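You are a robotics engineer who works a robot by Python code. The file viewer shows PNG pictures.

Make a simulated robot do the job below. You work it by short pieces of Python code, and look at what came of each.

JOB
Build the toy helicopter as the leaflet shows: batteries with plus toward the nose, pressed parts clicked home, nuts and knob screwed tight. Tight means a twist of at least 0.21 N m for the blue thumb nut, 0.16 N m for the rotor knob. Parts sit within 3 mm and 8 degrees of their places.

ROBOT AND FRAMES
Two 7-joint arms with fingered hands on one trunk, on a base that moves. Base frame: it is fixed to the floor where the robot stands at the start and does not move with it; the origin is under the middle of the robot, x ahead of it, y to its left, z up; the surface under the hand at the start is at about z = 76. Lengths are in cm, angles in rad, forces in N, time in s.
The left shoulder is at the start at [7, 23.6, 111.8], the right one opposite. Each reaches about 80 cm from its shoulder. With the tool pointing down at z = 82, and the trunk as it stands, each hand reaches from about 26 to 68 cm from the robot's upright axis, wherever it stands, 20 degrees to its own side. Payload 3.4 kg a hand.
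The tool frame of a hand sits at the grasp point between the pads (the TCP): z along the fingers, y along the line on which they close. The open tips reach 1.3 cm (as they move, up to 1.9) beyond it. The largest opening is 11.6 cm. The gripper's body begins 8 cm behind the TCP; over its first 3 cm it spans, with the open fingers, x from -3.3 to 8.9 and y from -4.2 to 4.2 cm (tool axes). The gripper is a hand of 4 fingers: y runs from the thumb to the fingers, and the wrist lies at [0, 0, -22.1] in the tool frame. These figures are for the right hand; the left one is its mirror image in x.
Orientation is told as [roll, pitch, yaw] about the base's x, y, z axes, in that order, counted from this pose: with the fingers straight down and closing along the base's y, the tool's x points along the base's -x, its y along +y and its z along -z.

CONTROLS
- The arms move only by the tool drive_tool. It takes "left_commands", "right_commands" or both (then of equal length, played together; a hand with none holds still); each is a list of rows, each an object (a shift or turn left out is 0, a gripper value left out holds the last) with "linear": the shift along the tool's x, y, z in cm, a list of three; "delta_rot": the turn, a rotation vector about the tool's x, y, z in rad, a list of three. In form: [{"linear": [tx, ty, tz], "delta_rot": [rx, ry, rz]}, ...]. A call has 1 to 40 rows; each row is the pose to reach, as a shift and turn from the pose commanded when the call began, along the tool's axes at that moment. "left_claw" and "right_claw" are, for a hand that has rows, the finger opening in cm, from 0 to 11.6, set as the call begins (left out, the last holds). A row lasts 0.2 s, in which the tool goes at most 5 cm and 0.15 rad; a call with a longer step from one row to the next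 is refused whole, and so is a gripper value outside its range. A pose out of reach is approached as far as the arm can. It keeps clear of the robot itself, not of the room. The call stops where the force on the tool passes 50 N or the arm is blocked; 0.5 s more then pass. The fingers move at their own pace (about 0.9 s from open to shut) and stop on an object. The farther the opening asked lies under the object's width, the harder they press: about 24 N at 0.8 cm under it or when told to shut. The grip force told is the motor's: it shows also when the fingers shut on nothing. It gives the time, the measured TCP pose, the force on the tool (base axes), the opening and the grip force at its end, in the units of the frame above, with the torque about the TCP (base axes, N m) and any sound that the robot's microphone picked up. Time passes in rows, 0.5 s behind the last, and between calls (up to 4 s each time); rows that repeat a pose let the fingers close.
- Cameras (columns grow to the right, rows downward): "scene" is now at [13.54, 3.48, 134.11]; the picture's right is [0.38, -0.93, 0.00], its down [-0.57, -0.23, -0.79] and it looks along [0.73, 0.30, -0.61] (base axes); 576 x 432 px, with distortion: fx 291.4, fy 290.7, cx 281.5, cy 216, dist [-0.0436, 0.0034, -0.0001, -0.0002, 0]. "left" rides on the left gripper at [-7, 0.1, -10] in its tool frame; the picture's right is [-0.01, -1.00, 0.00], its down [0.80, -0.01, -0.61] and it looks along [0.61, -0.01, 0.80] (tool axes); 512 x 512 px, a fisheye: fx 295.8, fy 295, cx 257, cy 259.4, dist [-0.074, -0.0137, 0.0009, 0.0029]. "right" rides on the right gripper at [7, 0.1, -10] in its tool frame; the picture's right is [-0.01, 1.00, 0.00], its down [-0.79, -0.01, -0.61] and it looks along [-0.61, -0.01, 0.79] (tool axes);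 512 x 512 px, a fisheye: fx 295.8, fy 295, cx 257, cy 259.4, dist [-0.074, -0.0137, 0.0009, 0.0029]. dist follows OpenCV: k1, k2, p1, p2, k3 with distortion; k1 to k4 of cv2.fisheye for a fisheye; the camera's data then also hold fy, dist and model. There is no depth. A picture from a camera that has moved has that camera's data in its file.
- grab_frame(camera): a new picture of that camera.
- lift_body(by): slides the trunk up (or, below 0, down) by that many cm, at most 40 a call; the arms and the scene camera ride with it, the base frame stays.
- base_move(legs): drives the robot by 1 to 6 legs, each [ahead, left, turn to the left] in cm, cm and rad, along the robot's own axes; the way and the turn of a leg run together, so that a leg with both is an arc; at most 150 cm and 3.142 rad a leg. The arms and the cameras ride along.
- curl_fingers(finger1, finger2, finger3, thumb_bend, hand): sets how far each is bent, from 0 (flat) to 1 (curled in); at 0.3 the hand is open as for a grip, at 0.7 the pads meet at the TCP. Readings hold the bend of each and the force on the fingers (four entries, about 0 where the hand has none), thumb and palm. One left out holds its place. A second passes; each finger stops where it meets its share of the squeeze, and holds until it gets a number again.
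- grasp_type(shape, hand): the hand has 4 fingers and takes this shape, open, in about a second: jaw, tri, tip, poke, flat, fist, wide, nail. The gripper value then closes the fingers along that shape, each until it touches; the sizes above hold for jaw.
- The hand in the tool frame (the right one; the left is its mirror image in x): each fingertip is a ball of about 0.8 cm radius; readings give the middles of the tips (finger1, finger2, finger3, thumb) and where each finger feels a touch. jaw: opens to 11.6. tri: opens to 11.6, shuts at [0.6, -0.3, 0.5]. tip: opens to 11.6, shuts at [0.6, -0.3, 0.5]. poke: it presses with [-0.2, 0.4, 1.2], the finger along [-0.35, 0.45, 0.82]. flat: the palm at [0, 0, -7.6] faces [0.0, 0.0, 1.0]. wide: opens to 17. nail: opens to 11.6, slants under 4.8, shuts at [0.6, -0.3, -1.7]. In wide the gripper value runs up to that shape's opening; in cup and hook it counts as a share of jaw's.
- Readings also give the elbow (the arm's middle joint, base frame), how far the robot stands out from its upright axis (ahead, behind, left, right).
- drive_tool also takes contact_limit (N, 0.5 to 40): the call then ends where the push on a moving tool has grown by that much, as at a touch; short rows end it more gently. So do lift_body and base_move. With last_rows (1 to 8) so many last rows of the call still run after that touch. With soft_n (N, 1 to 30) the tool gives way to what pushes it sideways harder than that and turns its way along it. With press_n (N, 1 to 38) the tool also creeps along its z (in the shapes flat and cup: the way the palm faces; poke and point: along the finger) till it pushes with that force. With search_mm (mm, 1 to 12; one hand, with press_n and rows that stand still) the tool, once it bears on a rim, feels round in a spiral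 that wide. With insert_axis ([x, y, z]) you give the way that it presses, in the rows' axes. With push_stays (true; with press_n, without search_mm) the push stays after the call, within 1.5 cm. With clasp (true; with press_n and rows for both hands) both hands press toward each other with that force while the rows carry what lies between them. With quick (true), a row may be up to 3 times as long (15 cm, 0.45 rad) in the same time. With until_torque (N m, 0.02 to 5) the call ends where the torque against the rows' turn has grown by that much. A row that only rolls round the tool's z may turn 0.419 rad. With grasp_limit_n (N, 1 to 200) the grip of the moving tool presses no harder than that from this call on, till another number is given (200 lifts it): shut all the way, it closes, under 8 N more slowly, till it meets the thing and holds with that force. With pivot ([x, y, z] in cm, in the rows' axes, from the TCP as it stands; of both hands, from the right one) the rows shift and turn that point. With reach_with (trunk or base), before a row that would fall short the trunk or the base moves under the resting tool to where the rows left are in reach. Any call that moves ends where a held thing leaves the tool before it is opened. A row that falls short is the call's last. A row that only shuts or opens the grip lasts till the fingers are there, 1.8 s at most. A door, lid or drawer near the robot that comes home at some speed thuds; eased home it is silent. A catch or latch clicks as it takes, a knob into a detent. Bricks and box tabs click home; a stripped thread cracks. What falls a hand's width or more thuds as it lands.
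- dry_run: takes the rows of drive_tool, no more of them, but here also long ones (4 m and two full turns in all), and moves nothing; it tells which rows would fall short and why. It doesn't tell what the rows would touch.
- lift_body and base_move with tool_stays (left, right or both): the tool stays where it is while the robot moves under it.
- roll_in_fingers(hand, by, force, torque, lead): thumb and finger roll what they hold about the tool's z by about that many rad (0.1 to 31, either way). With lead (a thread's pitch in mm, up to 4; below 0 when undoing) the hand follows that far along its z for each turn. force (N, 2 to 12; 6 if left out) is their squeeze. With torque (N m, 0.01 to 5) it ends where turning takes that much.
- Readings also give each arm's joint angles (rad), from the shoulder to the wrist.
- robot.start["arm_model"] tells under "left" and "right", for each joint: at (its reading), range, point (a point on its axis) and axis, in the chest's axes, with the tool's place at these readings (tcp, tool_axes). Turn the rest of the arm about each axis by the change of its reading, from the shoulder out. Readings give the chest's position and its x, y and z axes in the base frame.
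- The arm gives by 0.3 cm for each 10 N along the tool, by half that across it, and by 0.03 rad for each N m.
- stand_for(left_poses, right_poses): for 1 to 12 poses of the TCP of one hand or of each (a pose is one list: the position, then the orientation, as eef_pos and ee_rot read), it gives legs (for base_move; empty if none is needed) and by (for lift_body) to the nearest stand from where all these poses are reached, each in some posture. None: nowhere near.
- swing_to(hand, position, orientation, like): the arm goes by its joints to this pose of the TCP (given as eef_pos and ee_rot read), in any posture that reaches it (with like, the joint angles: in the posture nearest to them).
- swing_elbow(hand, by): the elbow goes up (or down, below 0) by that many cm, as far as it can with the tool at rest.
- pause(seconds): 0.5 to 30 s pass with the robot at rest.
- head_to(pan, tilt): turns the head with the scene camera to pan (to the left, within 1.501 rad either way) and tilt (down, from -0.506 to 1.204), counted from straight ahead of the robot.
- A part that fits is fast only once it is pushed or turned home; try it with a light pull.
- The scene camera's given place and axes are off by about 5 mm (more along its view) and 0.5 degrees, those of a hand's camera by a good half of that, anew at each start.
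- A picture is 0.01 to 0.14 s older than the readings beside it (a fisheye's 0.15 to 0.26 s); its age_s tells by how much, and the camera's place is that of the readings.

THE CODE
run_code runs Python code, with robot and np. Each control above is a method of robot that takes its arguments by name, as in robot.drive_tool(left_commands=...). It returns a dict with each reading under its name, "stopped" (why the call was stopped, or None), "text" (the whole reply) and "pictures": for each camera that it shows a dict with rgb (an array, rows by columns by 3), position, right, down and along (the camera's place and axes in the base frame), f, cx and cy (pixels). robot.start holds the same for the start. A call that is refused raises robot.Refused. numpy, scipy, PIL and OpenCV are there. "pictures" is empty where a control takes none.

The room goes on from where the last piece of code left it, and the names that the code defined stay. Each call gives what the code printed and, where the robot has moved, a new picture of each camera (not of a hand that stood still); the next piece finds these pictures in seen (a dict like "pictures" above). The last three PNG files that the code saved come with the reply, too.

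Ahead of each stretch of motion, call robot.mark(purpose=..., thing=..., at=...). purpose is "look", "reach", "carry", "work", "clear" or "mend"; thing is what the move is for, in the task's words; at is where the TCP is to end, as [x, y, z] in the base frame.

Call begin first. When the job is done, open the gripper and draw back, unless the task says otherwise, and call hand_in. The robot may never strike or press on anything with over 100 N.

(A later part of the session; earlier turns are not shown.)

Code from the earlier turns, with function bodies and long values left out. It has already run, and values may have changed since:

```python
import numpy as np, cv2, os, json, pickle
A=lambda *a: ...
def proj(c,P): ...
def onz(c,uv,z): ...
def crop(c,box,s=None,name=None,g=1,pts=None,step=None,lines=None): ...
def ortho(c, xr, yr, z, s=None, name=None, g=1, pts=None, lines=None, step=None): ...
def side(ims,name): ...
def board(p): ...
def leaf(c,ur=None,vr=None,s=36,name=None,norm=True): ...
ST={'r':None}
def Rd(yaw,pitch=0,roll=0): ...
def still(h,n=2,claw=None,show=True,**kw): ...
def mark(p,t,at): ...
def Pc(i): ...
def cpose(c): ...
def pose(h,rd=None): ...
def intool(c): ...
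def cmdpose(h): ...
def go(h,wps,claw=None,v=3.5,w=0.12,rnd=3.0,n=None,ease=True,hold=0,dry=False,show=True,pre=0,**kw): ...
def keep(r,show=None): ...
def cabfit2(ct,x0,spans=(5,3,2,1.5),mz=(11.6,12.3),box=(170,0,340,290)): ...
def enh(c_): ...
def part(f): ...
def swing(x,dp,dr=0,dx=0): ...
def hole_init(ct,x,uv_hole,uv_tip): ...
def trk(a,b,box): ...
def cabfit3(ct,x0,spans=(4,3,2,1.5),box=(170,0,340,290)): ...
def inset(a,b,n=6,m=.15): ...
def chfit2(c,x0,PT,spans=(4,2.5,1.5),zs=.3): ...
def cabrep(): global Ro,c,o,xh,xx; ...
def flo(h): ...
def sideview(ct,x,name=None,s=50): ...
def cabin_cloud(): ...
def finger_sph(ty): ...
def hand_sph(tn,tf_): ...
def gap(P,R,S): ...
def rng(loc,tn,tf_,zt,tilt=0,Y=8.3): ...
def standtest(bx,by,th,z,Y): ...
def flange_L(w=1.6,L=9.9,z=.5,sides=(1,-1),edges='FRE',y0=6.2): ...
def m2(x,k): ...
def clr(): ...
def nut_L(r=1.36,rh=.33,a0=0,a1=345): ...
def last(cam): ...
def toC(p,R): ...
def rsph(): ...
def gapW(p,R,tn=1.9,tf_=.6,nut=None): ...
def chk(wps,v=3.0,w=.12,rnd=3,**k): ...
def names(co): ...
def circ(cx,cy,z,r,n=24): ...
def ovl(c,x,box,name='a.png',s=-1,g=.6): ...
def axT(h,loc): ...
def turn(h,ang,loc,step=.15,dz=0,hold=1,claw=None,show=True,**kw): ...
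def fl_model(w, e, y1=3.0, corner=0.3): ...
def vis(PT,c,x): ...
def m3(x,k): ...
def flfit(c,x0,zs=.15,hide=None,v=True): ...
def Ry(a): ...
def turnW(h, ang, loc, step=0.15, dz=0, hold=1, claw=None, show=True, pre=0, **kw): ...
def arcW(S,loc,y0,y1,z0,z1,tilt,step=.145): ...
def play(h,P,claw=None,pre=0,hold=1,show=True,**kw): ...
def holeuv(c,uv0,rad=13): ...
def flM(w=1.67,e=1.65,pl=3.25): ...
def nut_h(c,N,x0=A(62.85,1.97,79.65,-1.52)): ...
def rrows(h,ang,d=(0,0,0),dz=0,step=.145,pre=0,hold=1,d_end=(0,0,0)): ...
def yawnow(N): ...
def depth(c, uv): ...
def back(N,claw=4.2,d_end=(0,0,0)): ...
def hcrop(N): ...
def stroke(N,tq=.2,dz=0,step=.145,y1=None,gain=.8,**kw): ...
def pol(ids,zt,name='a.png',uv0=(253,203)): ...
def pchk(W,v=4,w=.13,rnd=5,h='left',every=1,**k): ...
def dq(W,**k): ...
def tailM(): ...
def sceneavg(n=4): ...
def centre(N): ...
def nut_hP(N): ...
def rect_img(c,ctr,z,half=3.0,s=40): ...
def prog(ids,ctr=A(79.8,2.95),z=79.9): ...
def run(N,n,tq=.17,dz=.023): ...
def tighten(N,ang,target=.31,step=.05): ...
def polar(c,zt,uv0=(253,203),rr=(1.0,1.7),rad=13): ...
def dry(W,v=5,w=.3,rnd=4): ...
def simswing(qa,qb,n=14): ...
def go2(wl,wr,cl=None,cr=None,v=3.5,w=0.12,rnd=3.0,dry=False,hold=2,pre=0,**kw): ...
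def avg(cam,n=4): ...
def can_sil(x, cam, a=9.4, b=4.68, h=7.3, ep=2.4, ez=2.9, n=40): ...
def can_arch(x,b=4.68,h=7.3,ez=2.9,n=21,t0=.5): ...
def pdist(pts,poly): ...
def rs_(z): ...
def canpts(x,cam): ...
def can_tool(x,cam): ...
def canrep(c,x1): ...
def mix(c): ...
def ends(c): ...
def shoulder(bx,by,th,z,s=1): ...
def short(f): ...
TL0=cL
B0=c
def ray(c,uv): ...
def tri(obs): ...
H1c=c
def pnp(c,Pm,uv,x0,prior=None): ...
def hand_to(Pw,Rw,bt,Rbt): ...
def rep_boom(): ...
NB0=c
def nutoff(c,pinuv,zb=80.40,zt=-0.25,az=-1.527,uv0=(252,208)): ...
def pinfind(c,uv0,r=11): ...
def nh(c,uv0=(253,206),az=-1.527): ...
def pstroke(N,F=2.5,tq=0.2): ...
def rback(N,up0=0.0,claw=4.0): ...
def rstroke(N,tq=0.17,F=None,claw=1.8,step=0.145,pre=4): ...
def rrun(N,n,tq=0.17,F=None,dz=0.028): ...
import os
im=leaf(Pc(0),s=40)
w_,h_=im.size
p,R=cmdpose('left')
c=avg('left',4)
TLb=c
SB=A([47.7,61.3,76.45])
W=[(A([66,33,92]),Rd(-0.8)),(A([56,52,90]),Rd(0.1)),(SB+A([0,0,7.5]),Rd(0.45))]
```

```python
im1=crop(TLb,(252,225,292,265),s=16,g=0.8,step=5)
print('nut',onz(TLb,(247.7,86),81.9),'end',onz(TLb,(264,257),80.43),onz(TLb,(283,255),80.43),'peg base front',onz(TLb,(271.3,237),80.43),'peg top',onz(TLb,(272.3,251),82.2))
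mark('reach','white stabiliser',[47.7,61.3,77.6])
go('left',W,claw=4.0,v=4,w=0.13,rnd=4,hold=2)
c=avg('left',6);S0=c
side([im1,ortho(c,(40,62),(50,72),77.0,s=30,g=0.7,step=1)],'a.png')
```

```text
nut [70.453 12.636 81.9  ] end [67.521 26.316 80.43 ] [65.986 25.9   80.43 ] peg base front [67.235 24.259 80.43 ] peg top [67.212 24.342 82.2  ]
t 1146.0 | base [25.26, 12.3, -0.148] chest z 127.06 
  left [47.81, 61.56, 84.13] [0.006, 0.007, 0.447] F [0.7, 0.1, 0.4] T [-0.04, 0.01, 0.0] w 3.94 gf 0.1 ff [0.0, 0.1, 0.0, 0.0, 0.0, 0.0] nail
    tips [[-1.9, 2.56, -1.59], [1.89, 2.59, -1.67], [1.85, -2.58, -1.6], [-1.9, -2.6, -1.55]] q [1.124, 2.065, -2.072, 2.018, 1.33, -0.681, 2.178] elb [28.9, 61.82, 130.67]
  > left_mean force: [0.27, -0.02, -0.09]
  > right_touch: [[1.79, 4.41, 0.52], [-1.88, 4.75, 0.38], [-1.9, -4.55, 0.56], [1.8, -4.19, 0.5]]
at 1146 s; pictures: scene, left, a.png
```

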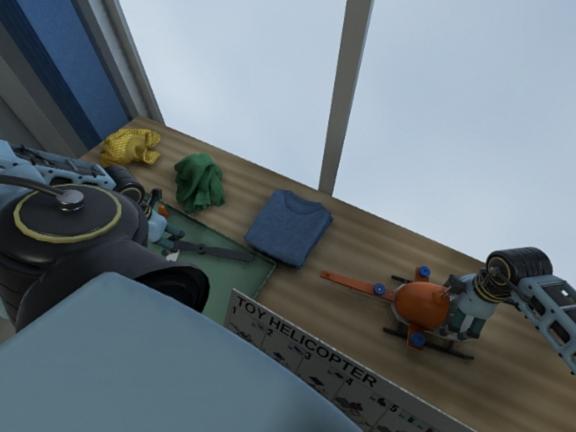

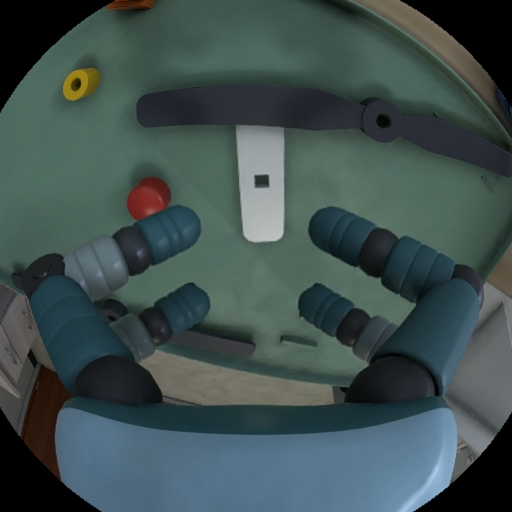

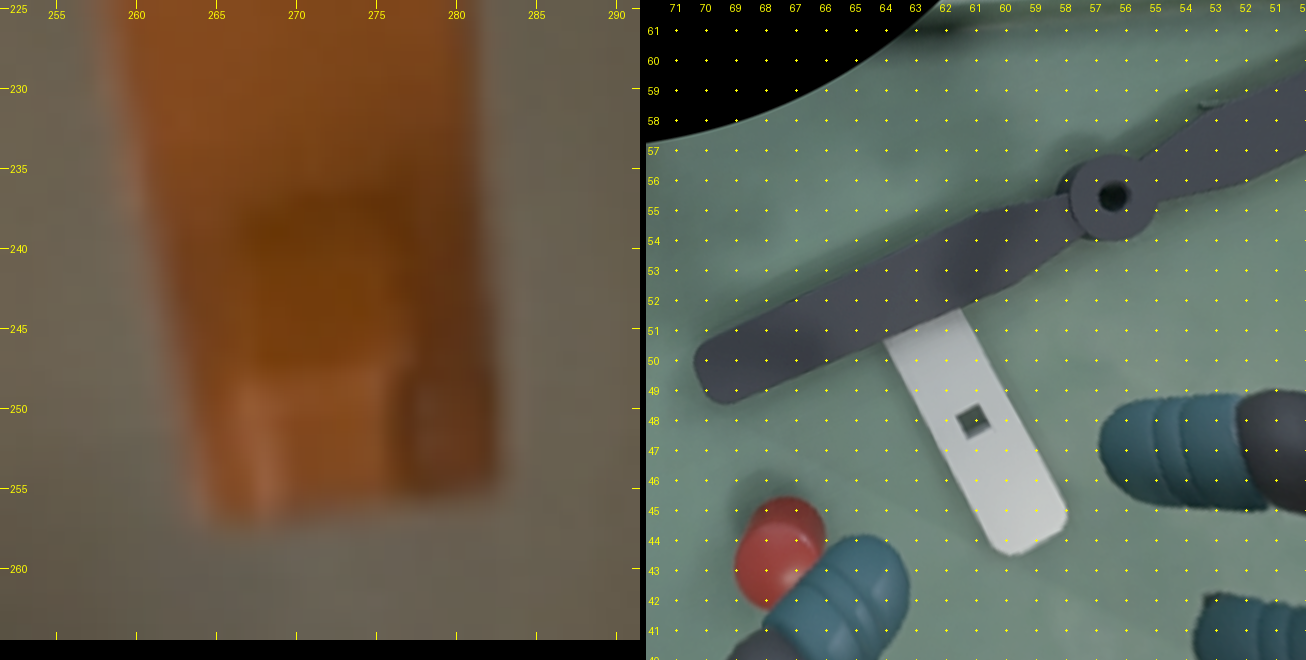

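```python
ct=intool(c)
def onx(ct,uv,x):
    d=ray(ct,uv);t=(x-ct['position'][0])/d[0];return ct['position']+t*d
for nm,uv,x in [('tipL',(176,231),-1.9),('j1L',(130,250),-1.9),('j2L',(44,280),-1.9),('baseL',(120,390),-1.9),('tipR',(335,232),-1.9),('j1R',(378,253),-1.9),('j2R',(462,285),-1.9),('far tipL',(190,301),1.9),('far j1',(157,323),1.9),('far j2',(112,320),1.9)]:
    print(nm,onx(ct,uv,x).round(2))
crop(c,(0,150,256,420),s=4,g=0.7,step=20,name='a.png')
hq=onz(c,(261.6,181.2),77.0);print('hole',hq,'knob',onz(c,(147,201),78.5))
e=[onz(c,uv,77.0) for uv in [(236.3,127),(283.6,127),(242.3,232),(283.6,232)]]
d=(e[0]+e[1])/2-(e[2]+e[3])/2;print(np.arctan2(d[1],d[0]),np.linalg.norm(e[0]-e[1]),np.linalg.norm(e[2]-e[3]))
crop(c,(226,110,296,250),s=7,g=0.9,step=10,name='b.png')
```

```text
tipL [-1.9   2.65 -1.81]
j1L [-1.9   4.01 -2.9 ]
j2L [-1.9   6.99 -4.53]
baseL [-1.9   2.74 -7.77]
tipR [-1.9  -2.74 -1.83]
j1R [-1.9  -3.96 -3.  ]
j2R [-1.9  -6.74 -4.67]
far tipL [ 1.9   2.75 -1.42]
far j1 [ 1.9   3.96 -2.75]
far j2 [ 1.9   6.13 -2.79]
hole [47.938 61.062 77.   ] knob [44.433 67.268 78.5  ]
0.4864901267959565 2.7487516813207957 2.8445802942913985
at 1146 s; pictures: a.png, b.png
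```

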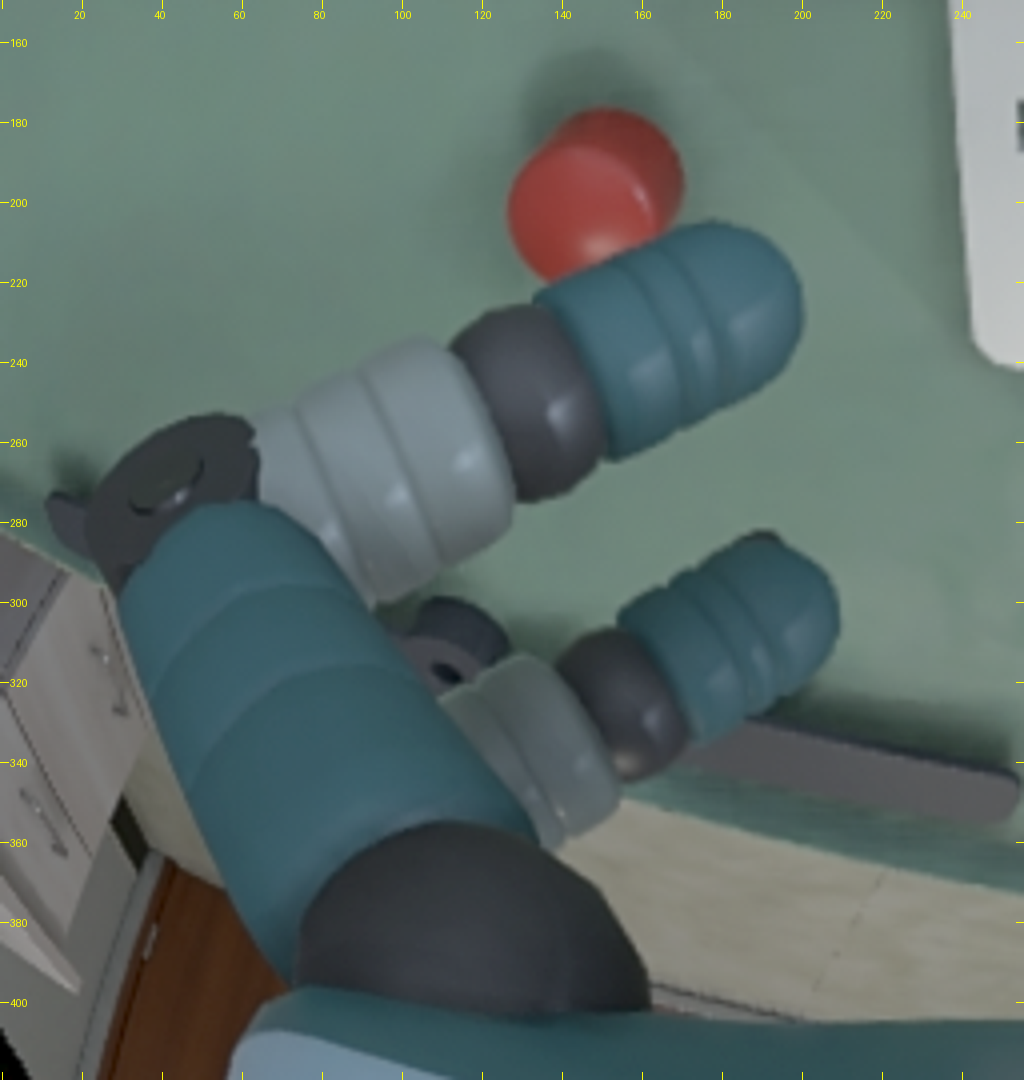

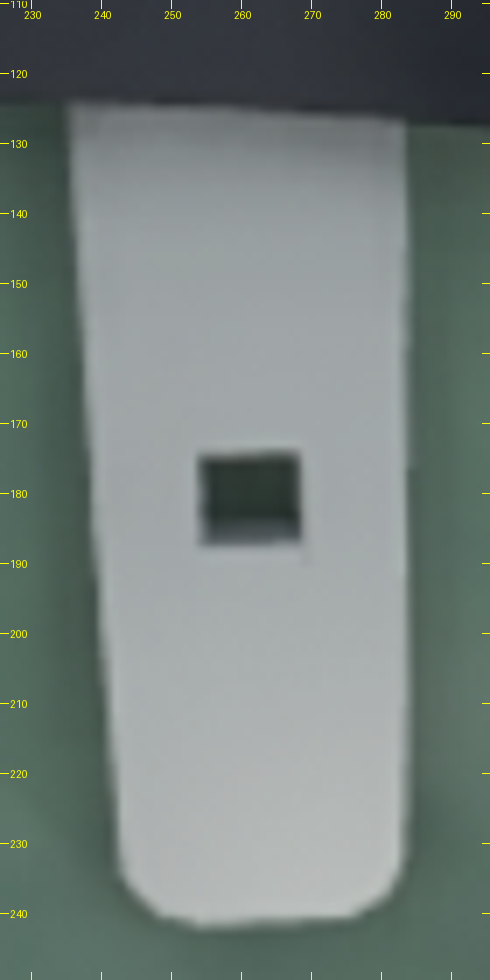

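```python
b=onz(c,(151,194.5),76.45);print('base',b,'r',np.linalg.norm(onz(c,(170.3,196),76.45)-b))
for z in (78.4,78.7,79.0):print(z,onz(c,(145,203.5),z),np.linalg.norm(onz(c,(126,203),z)-onz(c,(163.5,205),z)))
hq=onz(c,(261.3,180.7),77.0)
e=[onz(c,uv,77.0) for uv in [(235.3,128),(283.6,128),(242.4,230),(283.6,230)]]
d=(e[0]+e[1])/2-(e[2]+e[3])/2;SA=np.arctan2(d[1],d[0]);print(hq,SA,np.linalg.norm(e[0]-e[1]),np.linalg.norm(e[2]-e[3]),'half len',np.linalg.norm(onz(c,(262.5,241.5),77)-hq))
print('hole size',np.linalg.norm(onz(c,(253.9,180.7),77)-onz(c,(268.7,180.7),77)),np.linalg.norm(onz(c,(261.3,174.2),77)-onz(c,(261.3,187.3),77)))
u_=A([np.cos(SA),np.sin(SA),0]);v_=A([-u_[1],u_[0],0]);print('knob along/across',(b-hq)@u_,(b-hq)@v_)
print('wing edge',[(onz(c,(260,125),z)-hq)@u_ for z in (77.2,78)])
print('peg w',np.linalg.norm(onz(TLb,(266,248),82.2)-onz(TLb,(276,247),82.2)))
```

```text
base [43.748 67.494 76.45 ] r 1.4332324191805734
78.4 [44.141 67.368 78.4  ] 2.640962668507813
78.7 [44.336 67.312 78.7  ] 2.590473384500997
79.0 [44.531 67.256 79.   ] 2.5399841004941655
[47.961 61.094 77.   ] 0.4917671607054868 2.8100159475630124 2.8249924936522985 half len 4.6477892429494645
hole size 0.9219231664689822 0.9083757196929715
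knob along/across -0.6913827611422032 7.630101458700251
wing edge [np.float64(3.709854182786209), np.float64(3.8746482478631763)]
peg w 0.7441829914665619
at 1146 s; pictures: none, as the robot has not moved
```

```python
T=A([hq[0],hq[1],76.25]);R=Rd(SA)
mark('reach','white stabiliser',T-A([0,0,.5]))
go('left',[(T+A([0,0,2.5]),R),(T,R)],claw=3.8,v=1.5,rnd=1,hold=2,contact_limit=3)
c=avg('left',4);S1=c;pc,Rc_=cpose(c);ct=intool(c)
crop(c,(156,150,356,380),s=4,g=0.8,step=10,name='a.png')
```

```text
t 1150.3 | base [25.26, 12.3, -0.148] chest z 127.21 
  left [47.85, 61.1, 76.22] [-0.003, -0.001, 0.497] F [-1.0, -0.5, -0.1] T [-0.02, 0.03, 0.0] w 3.94 gf 0.0 ff [0.0, 0.0, 0.0, 0.0, 0.0, 0.1] nail
    tips [[-1.9, 2.56, -1.59], [1.89, 2.59, -1.67], [1.85, -2.58, -1.6], [-1.9, -2.6, -1.55]] q [1.014, 1.737, -2.224, 1.789, 1.253, -0.382, 2.447] elb [36.56, 62.49, 127.02]
  > left_mean force: [0.38, 0.23, -0.09]
  > right_touch: [[1.83, 4.39, 0.46], [-1.89, 4.65, 0.55], [-1.9, -4.51, 0.4], [1.78, -4.14, 0.55]]
at 1150 s; pictures: scene, left, a.png
```

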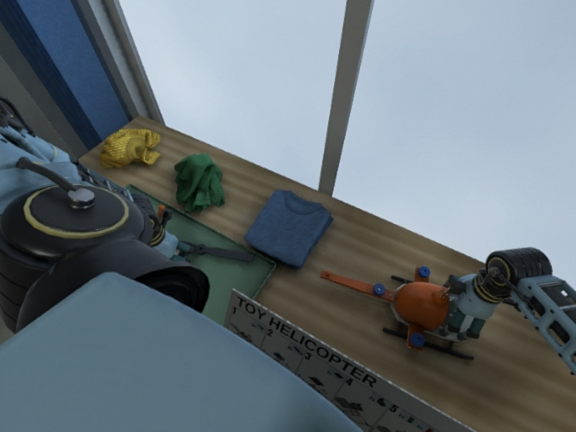

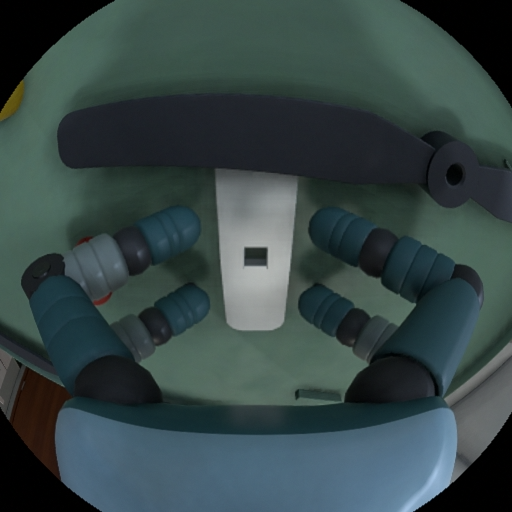

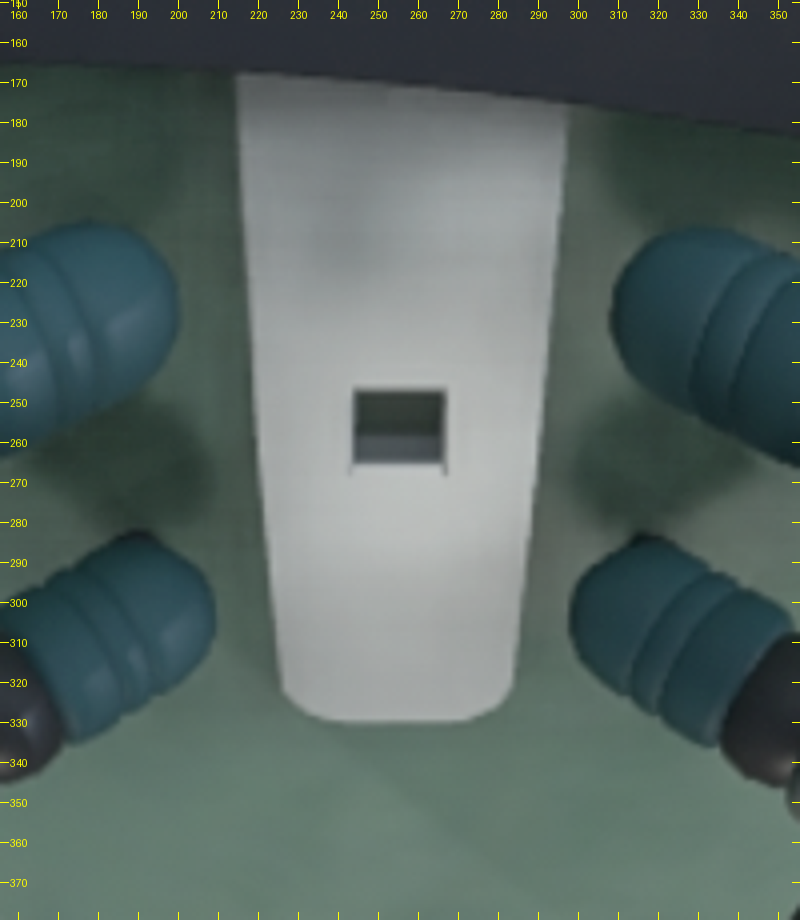

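```python
still('left',5,press_n=3)
still('left',6,claw=0,grasp_limit_n=5,press_n=3)
c=avg('left',4);S2=c
crop(c,(156,150,356,380),s=4,g=0.8,step=10,name='a.png')
```

```text
t 1152.0 | base [25.26, 12.3, -0.148] chest z 127.21 
  left [47.83, 61.19, 75.89] [-0.003, -0.001, 0.497] F [0.5, -0.1, 0.8] T [0.0, 0.01, 0.0] w 3.94 gf 0.0 ff [0.0, 0.0, 0.0, 0.1, 0.0, 0.1] nail
    tips [[-1.9, 2.56, -1.59], [1.89, 2.59, -1.67], [1.85, -2.58, -1.6], [-1.9, -2.6, -1.55]] q [1.011, 1.721, -2.231, 1.775, 1.255, -0.37, 2.454] elb [37.1, 62.44, 126.73]
  > left_mean force: [0.13, 0.11, -0.19]
  > right_touch: [[1.75, 4.35, 0.51], [-1.84, 4.7, 0.49], [-1.9, -4.51, 0.46], [1.77, -4.16, 0.45]]
t 1154.9 | base [25.26, 12.3, -0.148] chest z 127.21 
  left [47.82, 61.05, 75.89] [-0.003, -0.001, 0.497] F [0.1, 0.1, 1.3] T [0.05, 0.03, -0.04] w 1.65 gf 5.0 ff [5.0, 5.2, 3.8, 0.0, 5.8, 0.0] nail
    tips [[-1.93, 1.71, -1.66], [1.94, 1.55, -1.7], [1.92, -1.69, -1.66], [-1.89, -1.66, -1.74]] q [1.012, 1.723, -2.229, 1.777, 1.257, -0.374, 2.452] elb [37.1, 62.44, 126.73]
  > left_mean force: [-0.02, -0.06, 2.46]
  > left_touch: [[-2.21, 1.43, -0.88], [1.5, 1.39, -0.9], [2.3, -1.4, -0.85], [-1.51, -1.44, -0.9]]
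  > right_touch: [[1.77, 4.42, 0.47], [-1.84, 4.61, 0.49], [-1.83, -4.47, 0.5], [1.79, -4.21, 0.51]]
at 1155 s; pictures: scene, left, a.png
```

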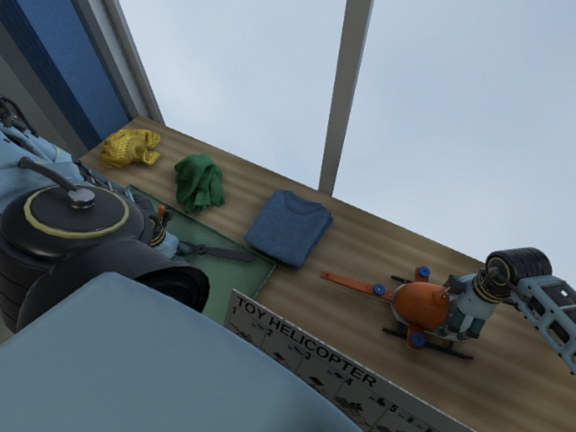

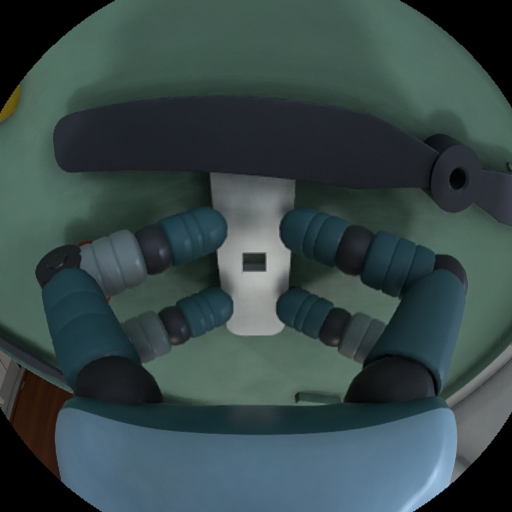

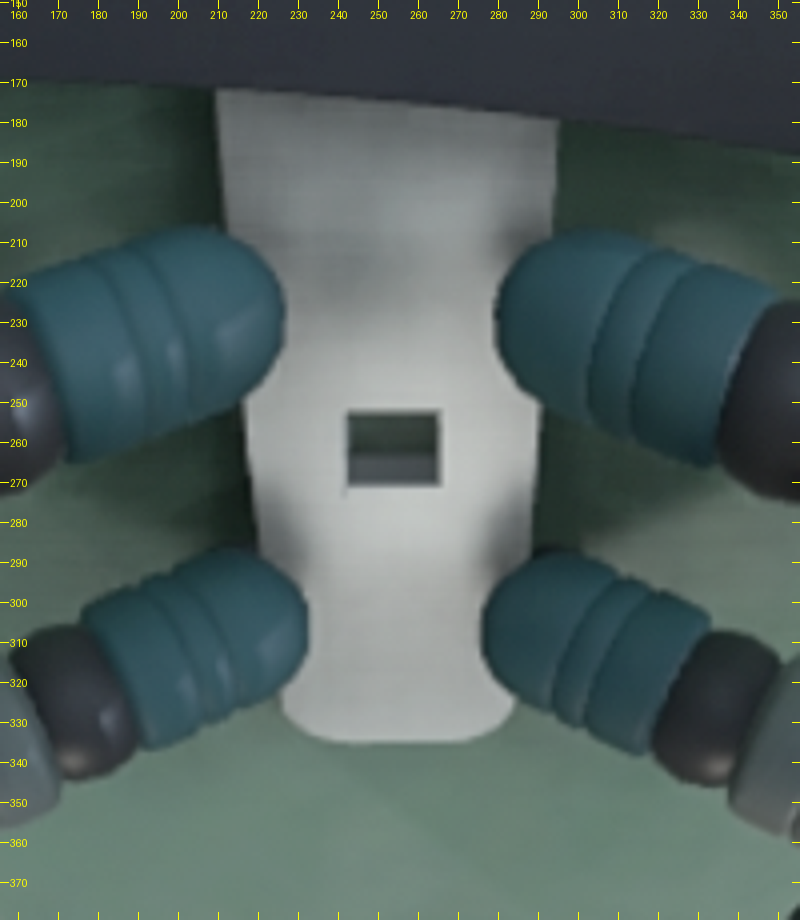

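```python
p,R=pose('left')
mark('carry','white stabiliser',[67.2,24.3,80])
go('left',[(p+A([0,0,0.12]),R),(p+A([0,0,0.15])-1.4*u_,R),(p+A([0,0,1.5])-1.5*u_,R)],v=0.5,rnd=0.2,hold=2)
c=avg('left',4);S3=c
side([crop(S2,(186,130,326,380),s=4,g=0.8,step=10),crop(c,(186,130,326,380),s=4,g=0.8,step=10)],'a.png')
```

```text
t 1157.6 | base [25.26, 12.3, -0.148] chest z 127.21 
  left [46.39, 60.56, 77.24] [-0.003, -0.001, 0.497] F [-0.7, -1.5, -0.4] T [-0.02, 0.02, -0.01] w 1.61 gf 5.0 ff [5.1, 4.3, 3.6, 0.1, 5.1, 0.1] nail
    tips [[-1.93, 1.71, -1.66], [1.94, 1.55, -1.7], [1.92, -1.69, -1.66], [-1.89, -1.66, -1.74]] q [1.0, 1.801, -2.21, 1.864, 1.175, -0.398, 2.494] elb [35.23, 62.35, 128.17]
  > left_mean force: [-0.04, -0.11, -0.19]
  > left_touch: [[-2.17, 1.38, -0.93], [1.46, 1.4, -0.91], [2.23, -1.43, -0.96], [-1.47, -1.44, -0.86]]
  > right_touch: [[1.8, 4.36, 0.52], [-1.88, 4.76, 0.48], [-1.83, -4.54, 0.54], [1.78, -4.16, 0.61]]
at 1158 s; pictures: scene, left, a.png
```

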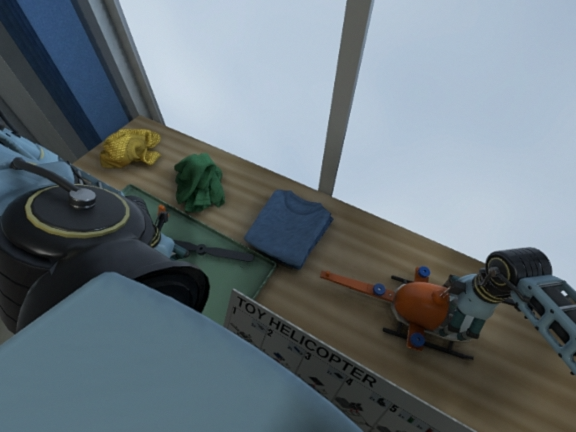

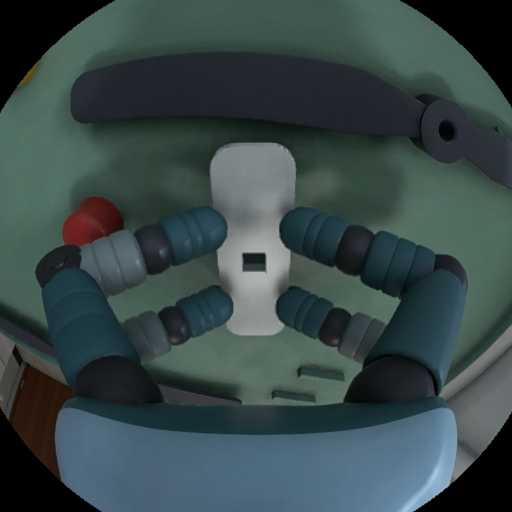

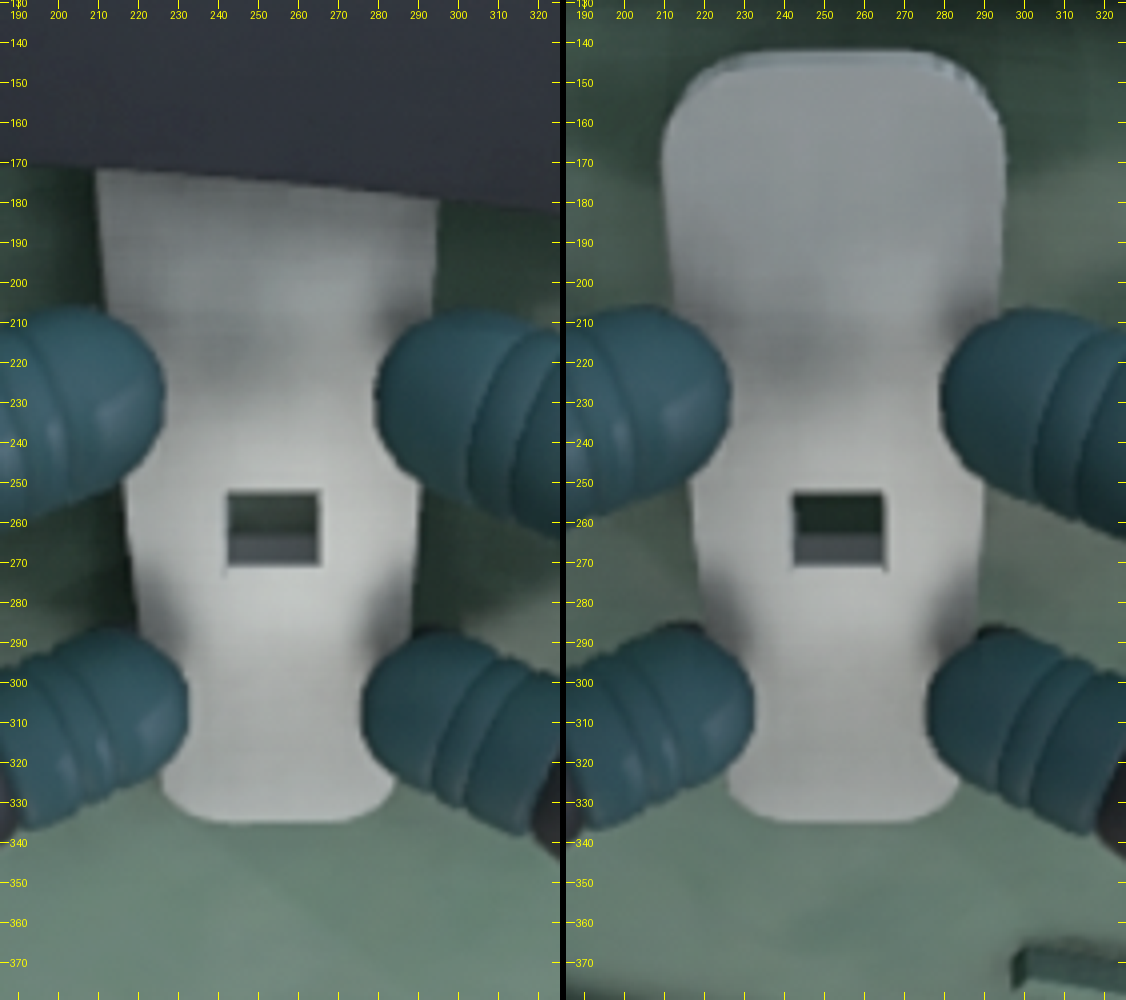

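```python
ct=intool(S3);sh=onz(ct,(253.7,261.6),-1.11);e=[onz(ct,uv,-1.11) for uv in [(209.3,170),(295.5,170),(225.5,322),(284,322)]]
d=(e[0]+e[1])/2-(e[2]+e[3])/2;sdy=np.arctan2(d[1],-d[0]);print(sh,sdy,np.linalg.norm(e[0]-e[1]),np.linalg.norm(e[2]-e[3]))
AZ=-1.301;un=A([np.cos(AZ),np.sin(AZ),0]);up_=A([-un[1],un[0],0])
PEG=A([67.2,24.4,82.2]);YS=AZ+np.pi/2-sdy
HS1=PEG-3.2*un-2.4*up_+A([0,0,1.0])
p,R=cmdpose('left')
W=[(p+A([0,0,5]),R),(A([55,49,88]),Rd(0.4)),(A([62.5,32,86.5]),Rd(0.3)),(HS1,Rd(YS))]
pchk(W,v=3.2,w=0.12,rnd=3,every=3)
go('left',W,v=3.2,w=0.12,rnd=3,hold=2)
c=avg('left',6);S4=c
g=proj(c,PEG);print(g)
crop(c,(200,120,420,340),s=4,g=0.8,step=10,name='a.png')
```

```text
[-0.037  0.014 -1.11 ] 0.01388110018499342 2.777822352792476 2.759324788683437
leaflet hand/arm, cabin: [(22.9, 26.6, 52.1), (18.6, 24.1, 47.0), (13.7, 19.8, 39.2), (10.4, 16.2, 30.1), (11.7, 15.8, 21.0), (12.9, 14.5, 14.8)]
q end [ 0.68  0.92 -1.28  1.96  0.92 -1.37  3.  ]
dry 16 every row is in reach
t 1161.9 | base [25.26, 12.3, -0.148] chest z 126.97 
  left [63.94, 26.7, 83.15] [-0.006, -0.004, 0.255] F [0.4, -0.7, 0.0] T [0.01, 0.0, 0.02] w 1.55 gf 4.9 ff [3.2, 4.0, 3.8, 0.0, 3.3, 0.0] nail
    tips [[-1.93, 1.71, -1.66], [1.94, 1.55, -1.7], [1.86, -1.58, -1.69], [-1.9, -1.6, -1.76]] q [0.672, 0.935, -1.274, 1.991, 0.911, -1.37, 3.019] elb [50.38, 53.27, 113.17]
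  > left_mean force: [0.34, -0.15, -0.14]
  > left_touch: [[-2.01, 1.45, -0.96], [1.94, 1.42, -0.84], [1.94, -1.37, -0.78], [-1.81, -1.4, -0.91]]
  > right_touch: [[1.8, 4.37, 0.5], [-1.87, 4.66, 0.51], [-1.93, -4.49, 0.47], [1.81, -4.23, 0.49]]
[327.38  184.784]
at 1162 s; pictures: scene, left, a.png
```

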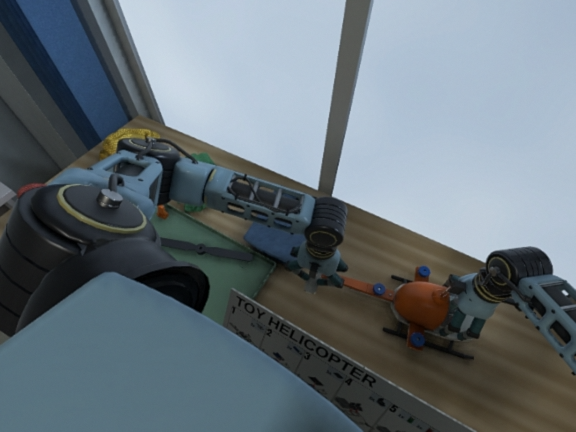

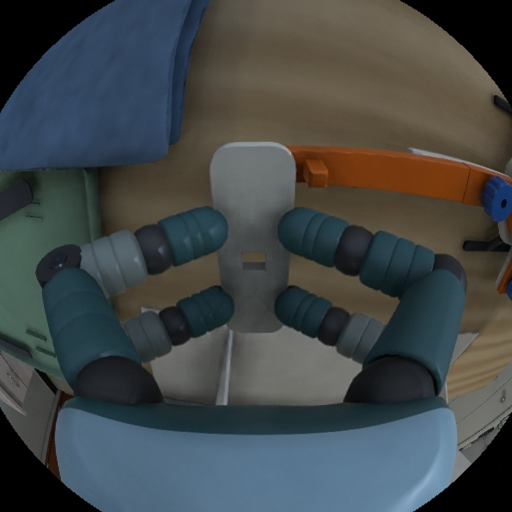

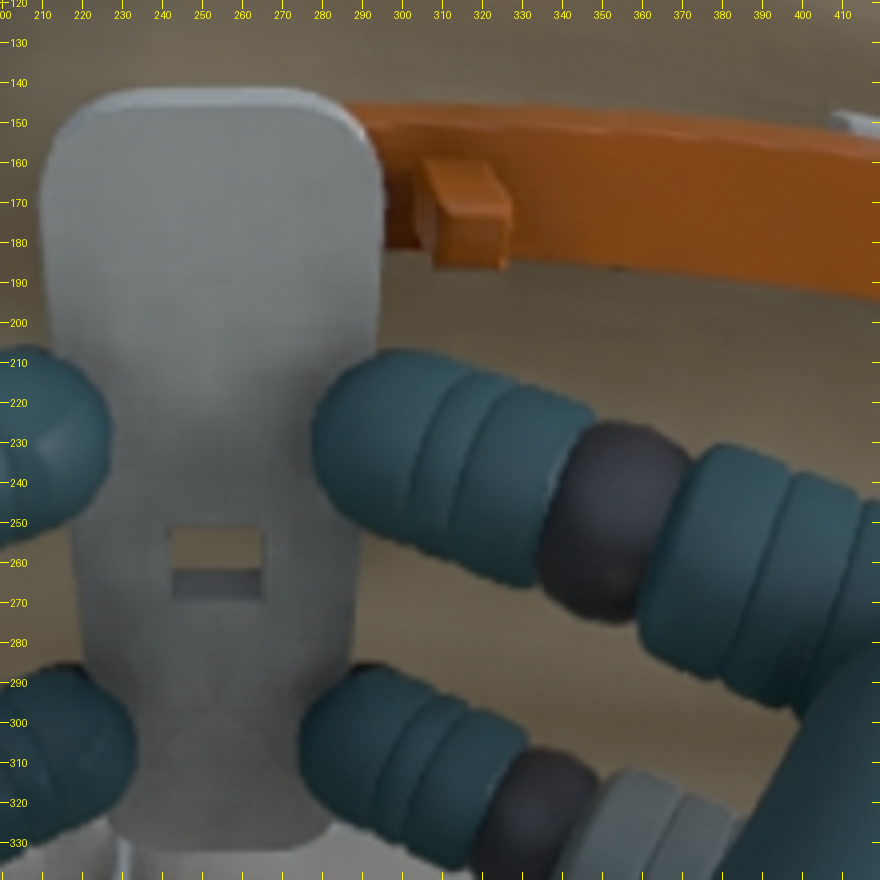

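```python
crop(c,(296,152,336,192),s=18,g=0.8,step=5,name='a.png')
top=A([(308.7,169.8),(327.7,170.3),(326.7,186.6),(307.7,186.6)])
bf=onz(c,A([(304.7,159),(322,159.3)]),80.43);print('base front',bf.round(2),np.linalg.norm(bf[0]-bf[1]))
for z in (81.8,82.0,82.2,82.4):
    q=onz(c,top,z);print(z,'front',q[:2].round(2).tolist(),'ctr',q.mean(0).round(2),'size',np.linalg.norm(q[0]-q[1]).round(2),np.linalg.norm(q[1]-q[2]).round(2))
# stabiliser pose in tool
ct3=intool(S3);uvS3=A([(242.3,252.2),(265.3,252.2),(265.1,271),(242.6,271),(209.3,170),(295.5,170),(252,146.5),(254.5,335),(225.5,322),(284,322)])
SM=onz(ct3,uvS3,-1.11)
uvS4=A([(242,250.8),(265,250.8),(264.8,269.5),(242.4,269.5),(209.3,170),(295.5,170),(252,146.2),(254.5,332.3),(226,320),(283.5,320)])
xs,e=pnp(intool(c),SM-sh,uvS4,np.r_[sh,0,0,0],prior=[.3,.3,.2,.05,.1,.1]);print(xs.round(3),e)
print(ST['r']["left joints allow a turn about the tool's z of"])
```

```text
base front [[67.52 25.24 80.43]
 [67.77 24.46 80.43]] 0.8176211709360692
81.8 front [[67.47, 25.27, 81.8], [67.71, 24.48, 81.8]] ctr [67.22 24.76 81.8 ] size 0.82 0.77
82.0 front [[67.53, 25.33, 82.0], [67.76, 24.55, 82.0]] ctr [67.28 24.83 82.  ] size 0.81 0.76
82.2 front [[67.59, 25.38, 82.2], [67.82, 24.62, 82.2]] ctr [67.35 24.89 82.2 ] size 0.79 0.74
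82.4 front [[67.65, 25.44, 82.4], [67.88, 24.69, 82.4]] ctr [67.41 24.96 82.4 ] size 0.78 0.73
[-0.041  0.019 -1.033  0.    -0.017  0.   ] 0.20516412158827108
[6.283, 0.0]
at 1162 s; pictures: a.png
```

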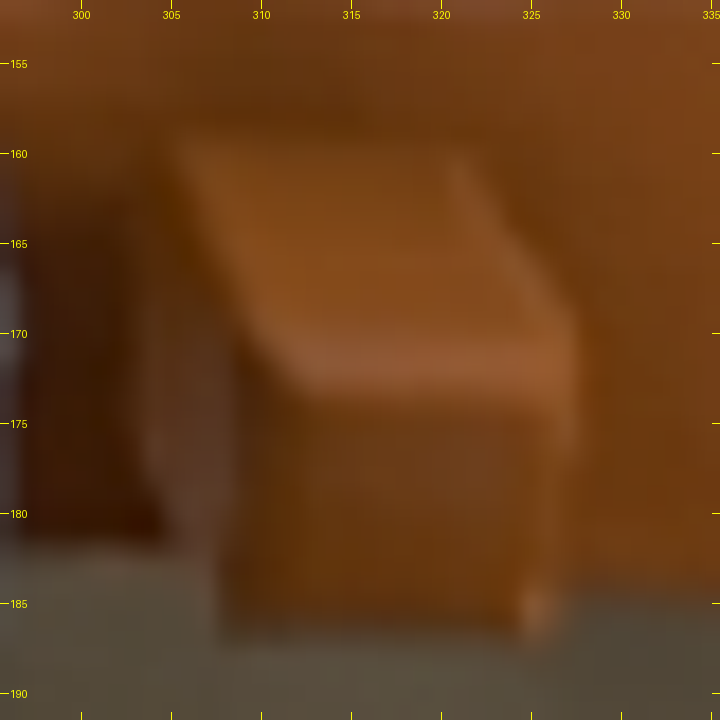

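```python
e=[onz(c,uv,80.43) for uv in [(300,150.5),(410,156),(330,184.3),(418,193.5)]]
d=(e[1]-e[0])/np.linalg.norm(e[1]-e[0])+(e[3]-e[2])/np.linalg.norm(e[3]-e[2]);print('boom az',np.arctan2(d[1],d[0]))
NUTuv4=(503,204);print('nut',onz(c,NUTuv4,81.95))
PEG=A([67.26,24.77,82.05]);sh=xs[:3].copy()
R=Rd(0.255,-0.012);T=A([PEG[0],PEG[1],82.05+0.55+0.45])-R@sh;print(T,R@A([1,0,0]))
go('left',[(T,R),(T-A([0,0,2.1]),R)],v=1.5,dry=True)
```

```text
boom az -1.2864444296438367
nut [70.502 12.717 81.95 ]
[67.237 24.745 82.016] [-0.968 -0.252 -0.012]
dry 6 every row is in reach
at 1162 s; pictures: scene
```

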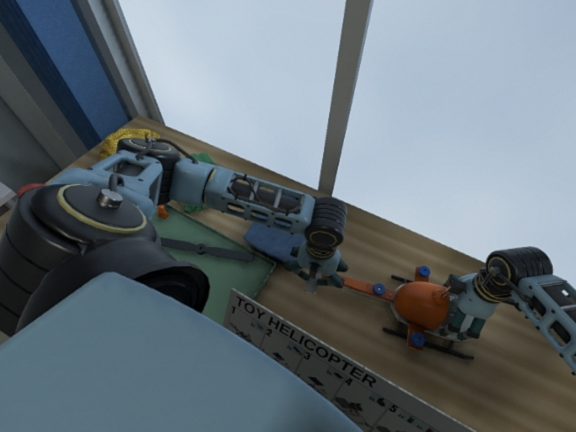

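```python
R=Rd(0.255,0.015);T=A([PEG[0],PEG[1],82.05+0.55+0.4])-R@sh
go('left',[(T+A([-0.5,0.3,0.6]),R),(T,R)],v=1.2,rnd=0.5,hold=2)
c=avg('left',6);S5=c;pc,Rc_=cpose(c);print('hole',pc+Rc_@sh)
crop(c,(200,190,440,330),s=5,g=0.8,step=10,name='a.png')
```

```text
t 1164.0 | base [25.26, 12.3, -0.148] chest z 126.97 
  left [67.06, 24.97, 82.03] [-0.002, 0.018, 0.254] F [1.5, -0.4, -0.1] T [0.01, -0.02, 0.0] w 1.55 gf 5.3 ff [3.2, 3.9, 3.8, 0.1, 3.3, 0.1] nail
    tips [[-1.93, 1.71, -1.66], [1.94, 1.55, -1.7], [1.86, -1.58, -1.69], [-1.9, -1.6, -1.76]] q [0.709, 0.81, -1.26, 1.813, 0.946, -1.381, 2.946] elb [52.07, 50.66, 111.71]
  > left_mean force: [0.11, -0.05, -0.14]
  > left_touch: [[-1.95, 1.44, -0.88], [1.95, 1.41, -0.86], [1.98, -1.36, -0.76], [-1.87, -1.45, -1.02]]
  > right_touch: [[1.81, 4.51, 0.46], [-1.95, 4.71, 0.49], [-1.87, -4.53, 0.52], [1.81, -4.19, 0.48]]
hole [67.174 24.861 83.064]
at 1164 s; pictures: scene, left, a.png
```

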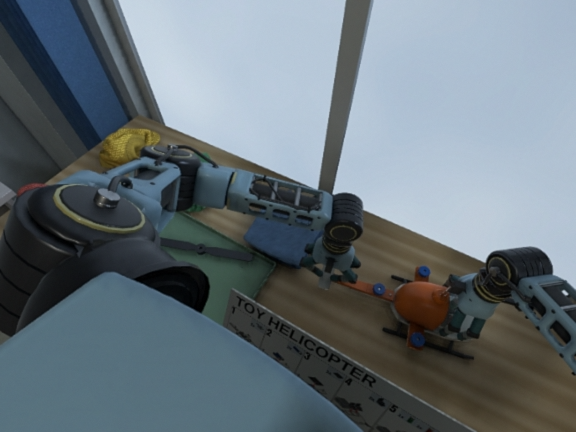

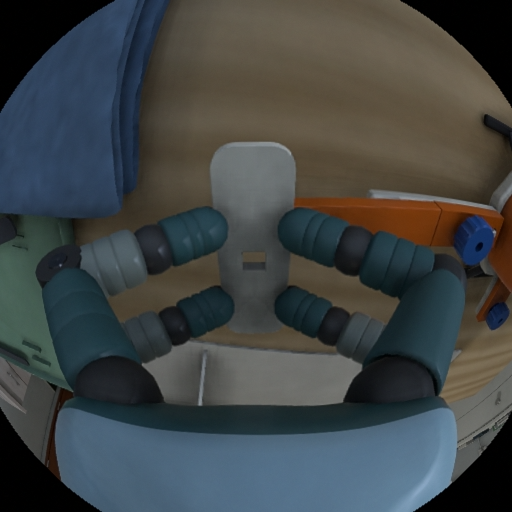

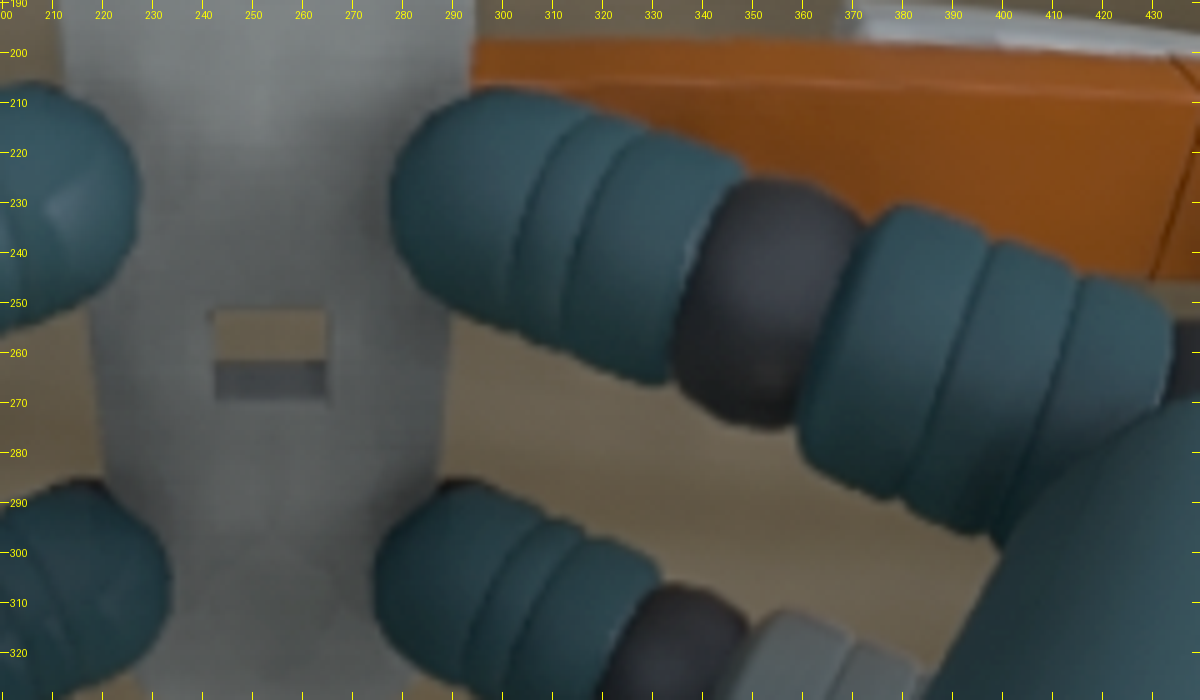

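```python
side([crop(S4,(395,135,512,225),s=6,g=0.8,step=10),crop(S5,(355,178,500,270),s=6,g=0.8,step=10)],'a.png')
```

```text
at 1164 s; pictures: a.png
```

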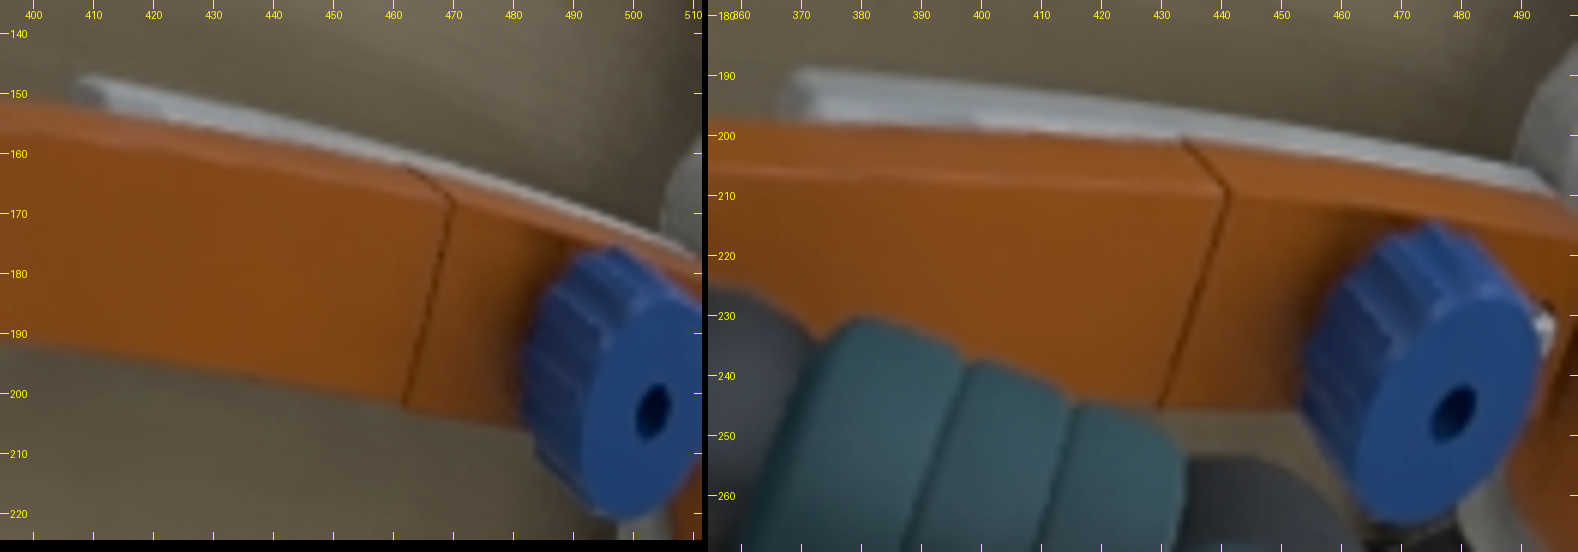

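```python
D=[]
for nm,a,b,z in [('step near',(469.8,168.5),(441,209.3),80.43),('step far',(461.5,202.2),(429.8,245.5),80.43),('step bottom',(461.5,161.7),(433.3,200.3),79.43),('stub corner',(408.5,146.7),(370,188.5),78.95),('nut',(503.3,203),(478.7,246.2),81.95)]:
    pa,pb=onz(S4,a,z),onz(S5,b,z);print(nm,pa.round(2),pb.round(2),(pb-pa).round(2));D.append(pb-pa)
# near top edge of the boom close to the peg
ea=onz(S4,A([(300,150.5),(360,151.8)]),80.43);eb=onz(S5,A([(296,206.2),(360,206.3)]),80.43)
print('edge port offset',(ea-PEG)@up_,(eb-PEG)@up_,'along',(ea-PEG)@un,(eb-PEG)@un)
print('peg rel step',np.linalg.norm(((onz(S4,(469.8,168.5),80.43)+onz(S4,(461.5,202.2),80.43))/2-PEG)[:2]))
```

```text
step near [70.96 15.66 80.43] [71.   15.68 80.43] [0.03 0.03 0.  ]
step far [68.75 15.05 80.43] [68.71 14.99 80.43] [-0.04 -0.06  0.  ]
step bottom [71.01 15.63 79.43] [71.01 15.63 79.43] [-0.    0.01  0.  ]
stub corner [70.01 19.5  78.95] [70.05 19.49 78.95] [ 0.05 -0.01  0.  ]
nut [70.57 12.73 81.95] [70.52 12.71 81.95] [-0.05 -0.03  0.  ]
edge port offset [0.793 0.942] [0.898 0.994] along [-0.62   2.277] [1.779 4.825]
peg rel step 9.769835658237167
at 1164 s; pictures: none, as the robot has not moved
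```

```python
p,R=cmdpose('left');dd=A([0.09,-0.11,0])
go('left',[(p+dd+A([0,0,-0.15]),R),(p+dd+A([0,0,-2.25]),R)],v=0.25,rnd=0,ease=False,hold=2,contact_limit=1.8)
c=avg('left',4);pc,Rc_=cpose(c);print('hole',pc+Rc_@sh)
crop(c,(196,130,356,340),s=4,g=0.8,step=10,name='a.png')
```

```text
t 1165.5 | base [25.26, 12.3, -0.148] chest z 126.97 | STOP: stopped in row 5 (left hand): the force on the tool changed by as much as was asked; the commanded pose now li
  left [67.06, 24.79, 81.48] [-0.002, 0.018, 0.254] F [-0.8, 0.7, 0.2] T [0.01, -0.01, 0.03] w 1.39 gf 5.0 ff [4.0, 0.0, 0.0, 0.0, 2.8, 0.0] nail
    tips [[-1.93, 1.71, -1.66], [1.99, 1.15, -2.03], [1.85, -1.29, -2.14], [-1.95, -1.52, -1.73]] q [0.703, 0.796, -1.262, 1.791, 0.939, -1.37, 2.939] elb [52.01, 50.14, 111.26]
  > left_touch: [[-1.77, 1.44, -0.86], -, -, [-1.97, -1.26, -0.86]]
  > right_touch: [[1.76, 4.37, 0.51], [-1.96, 4.63, 0.5], [-1.9, -4.48, 0.54], [1.77, -4.17, 0.46]]
hole [67.236 24.791 82.488]
at 1165 s; pictures: scene, left, a.png
```

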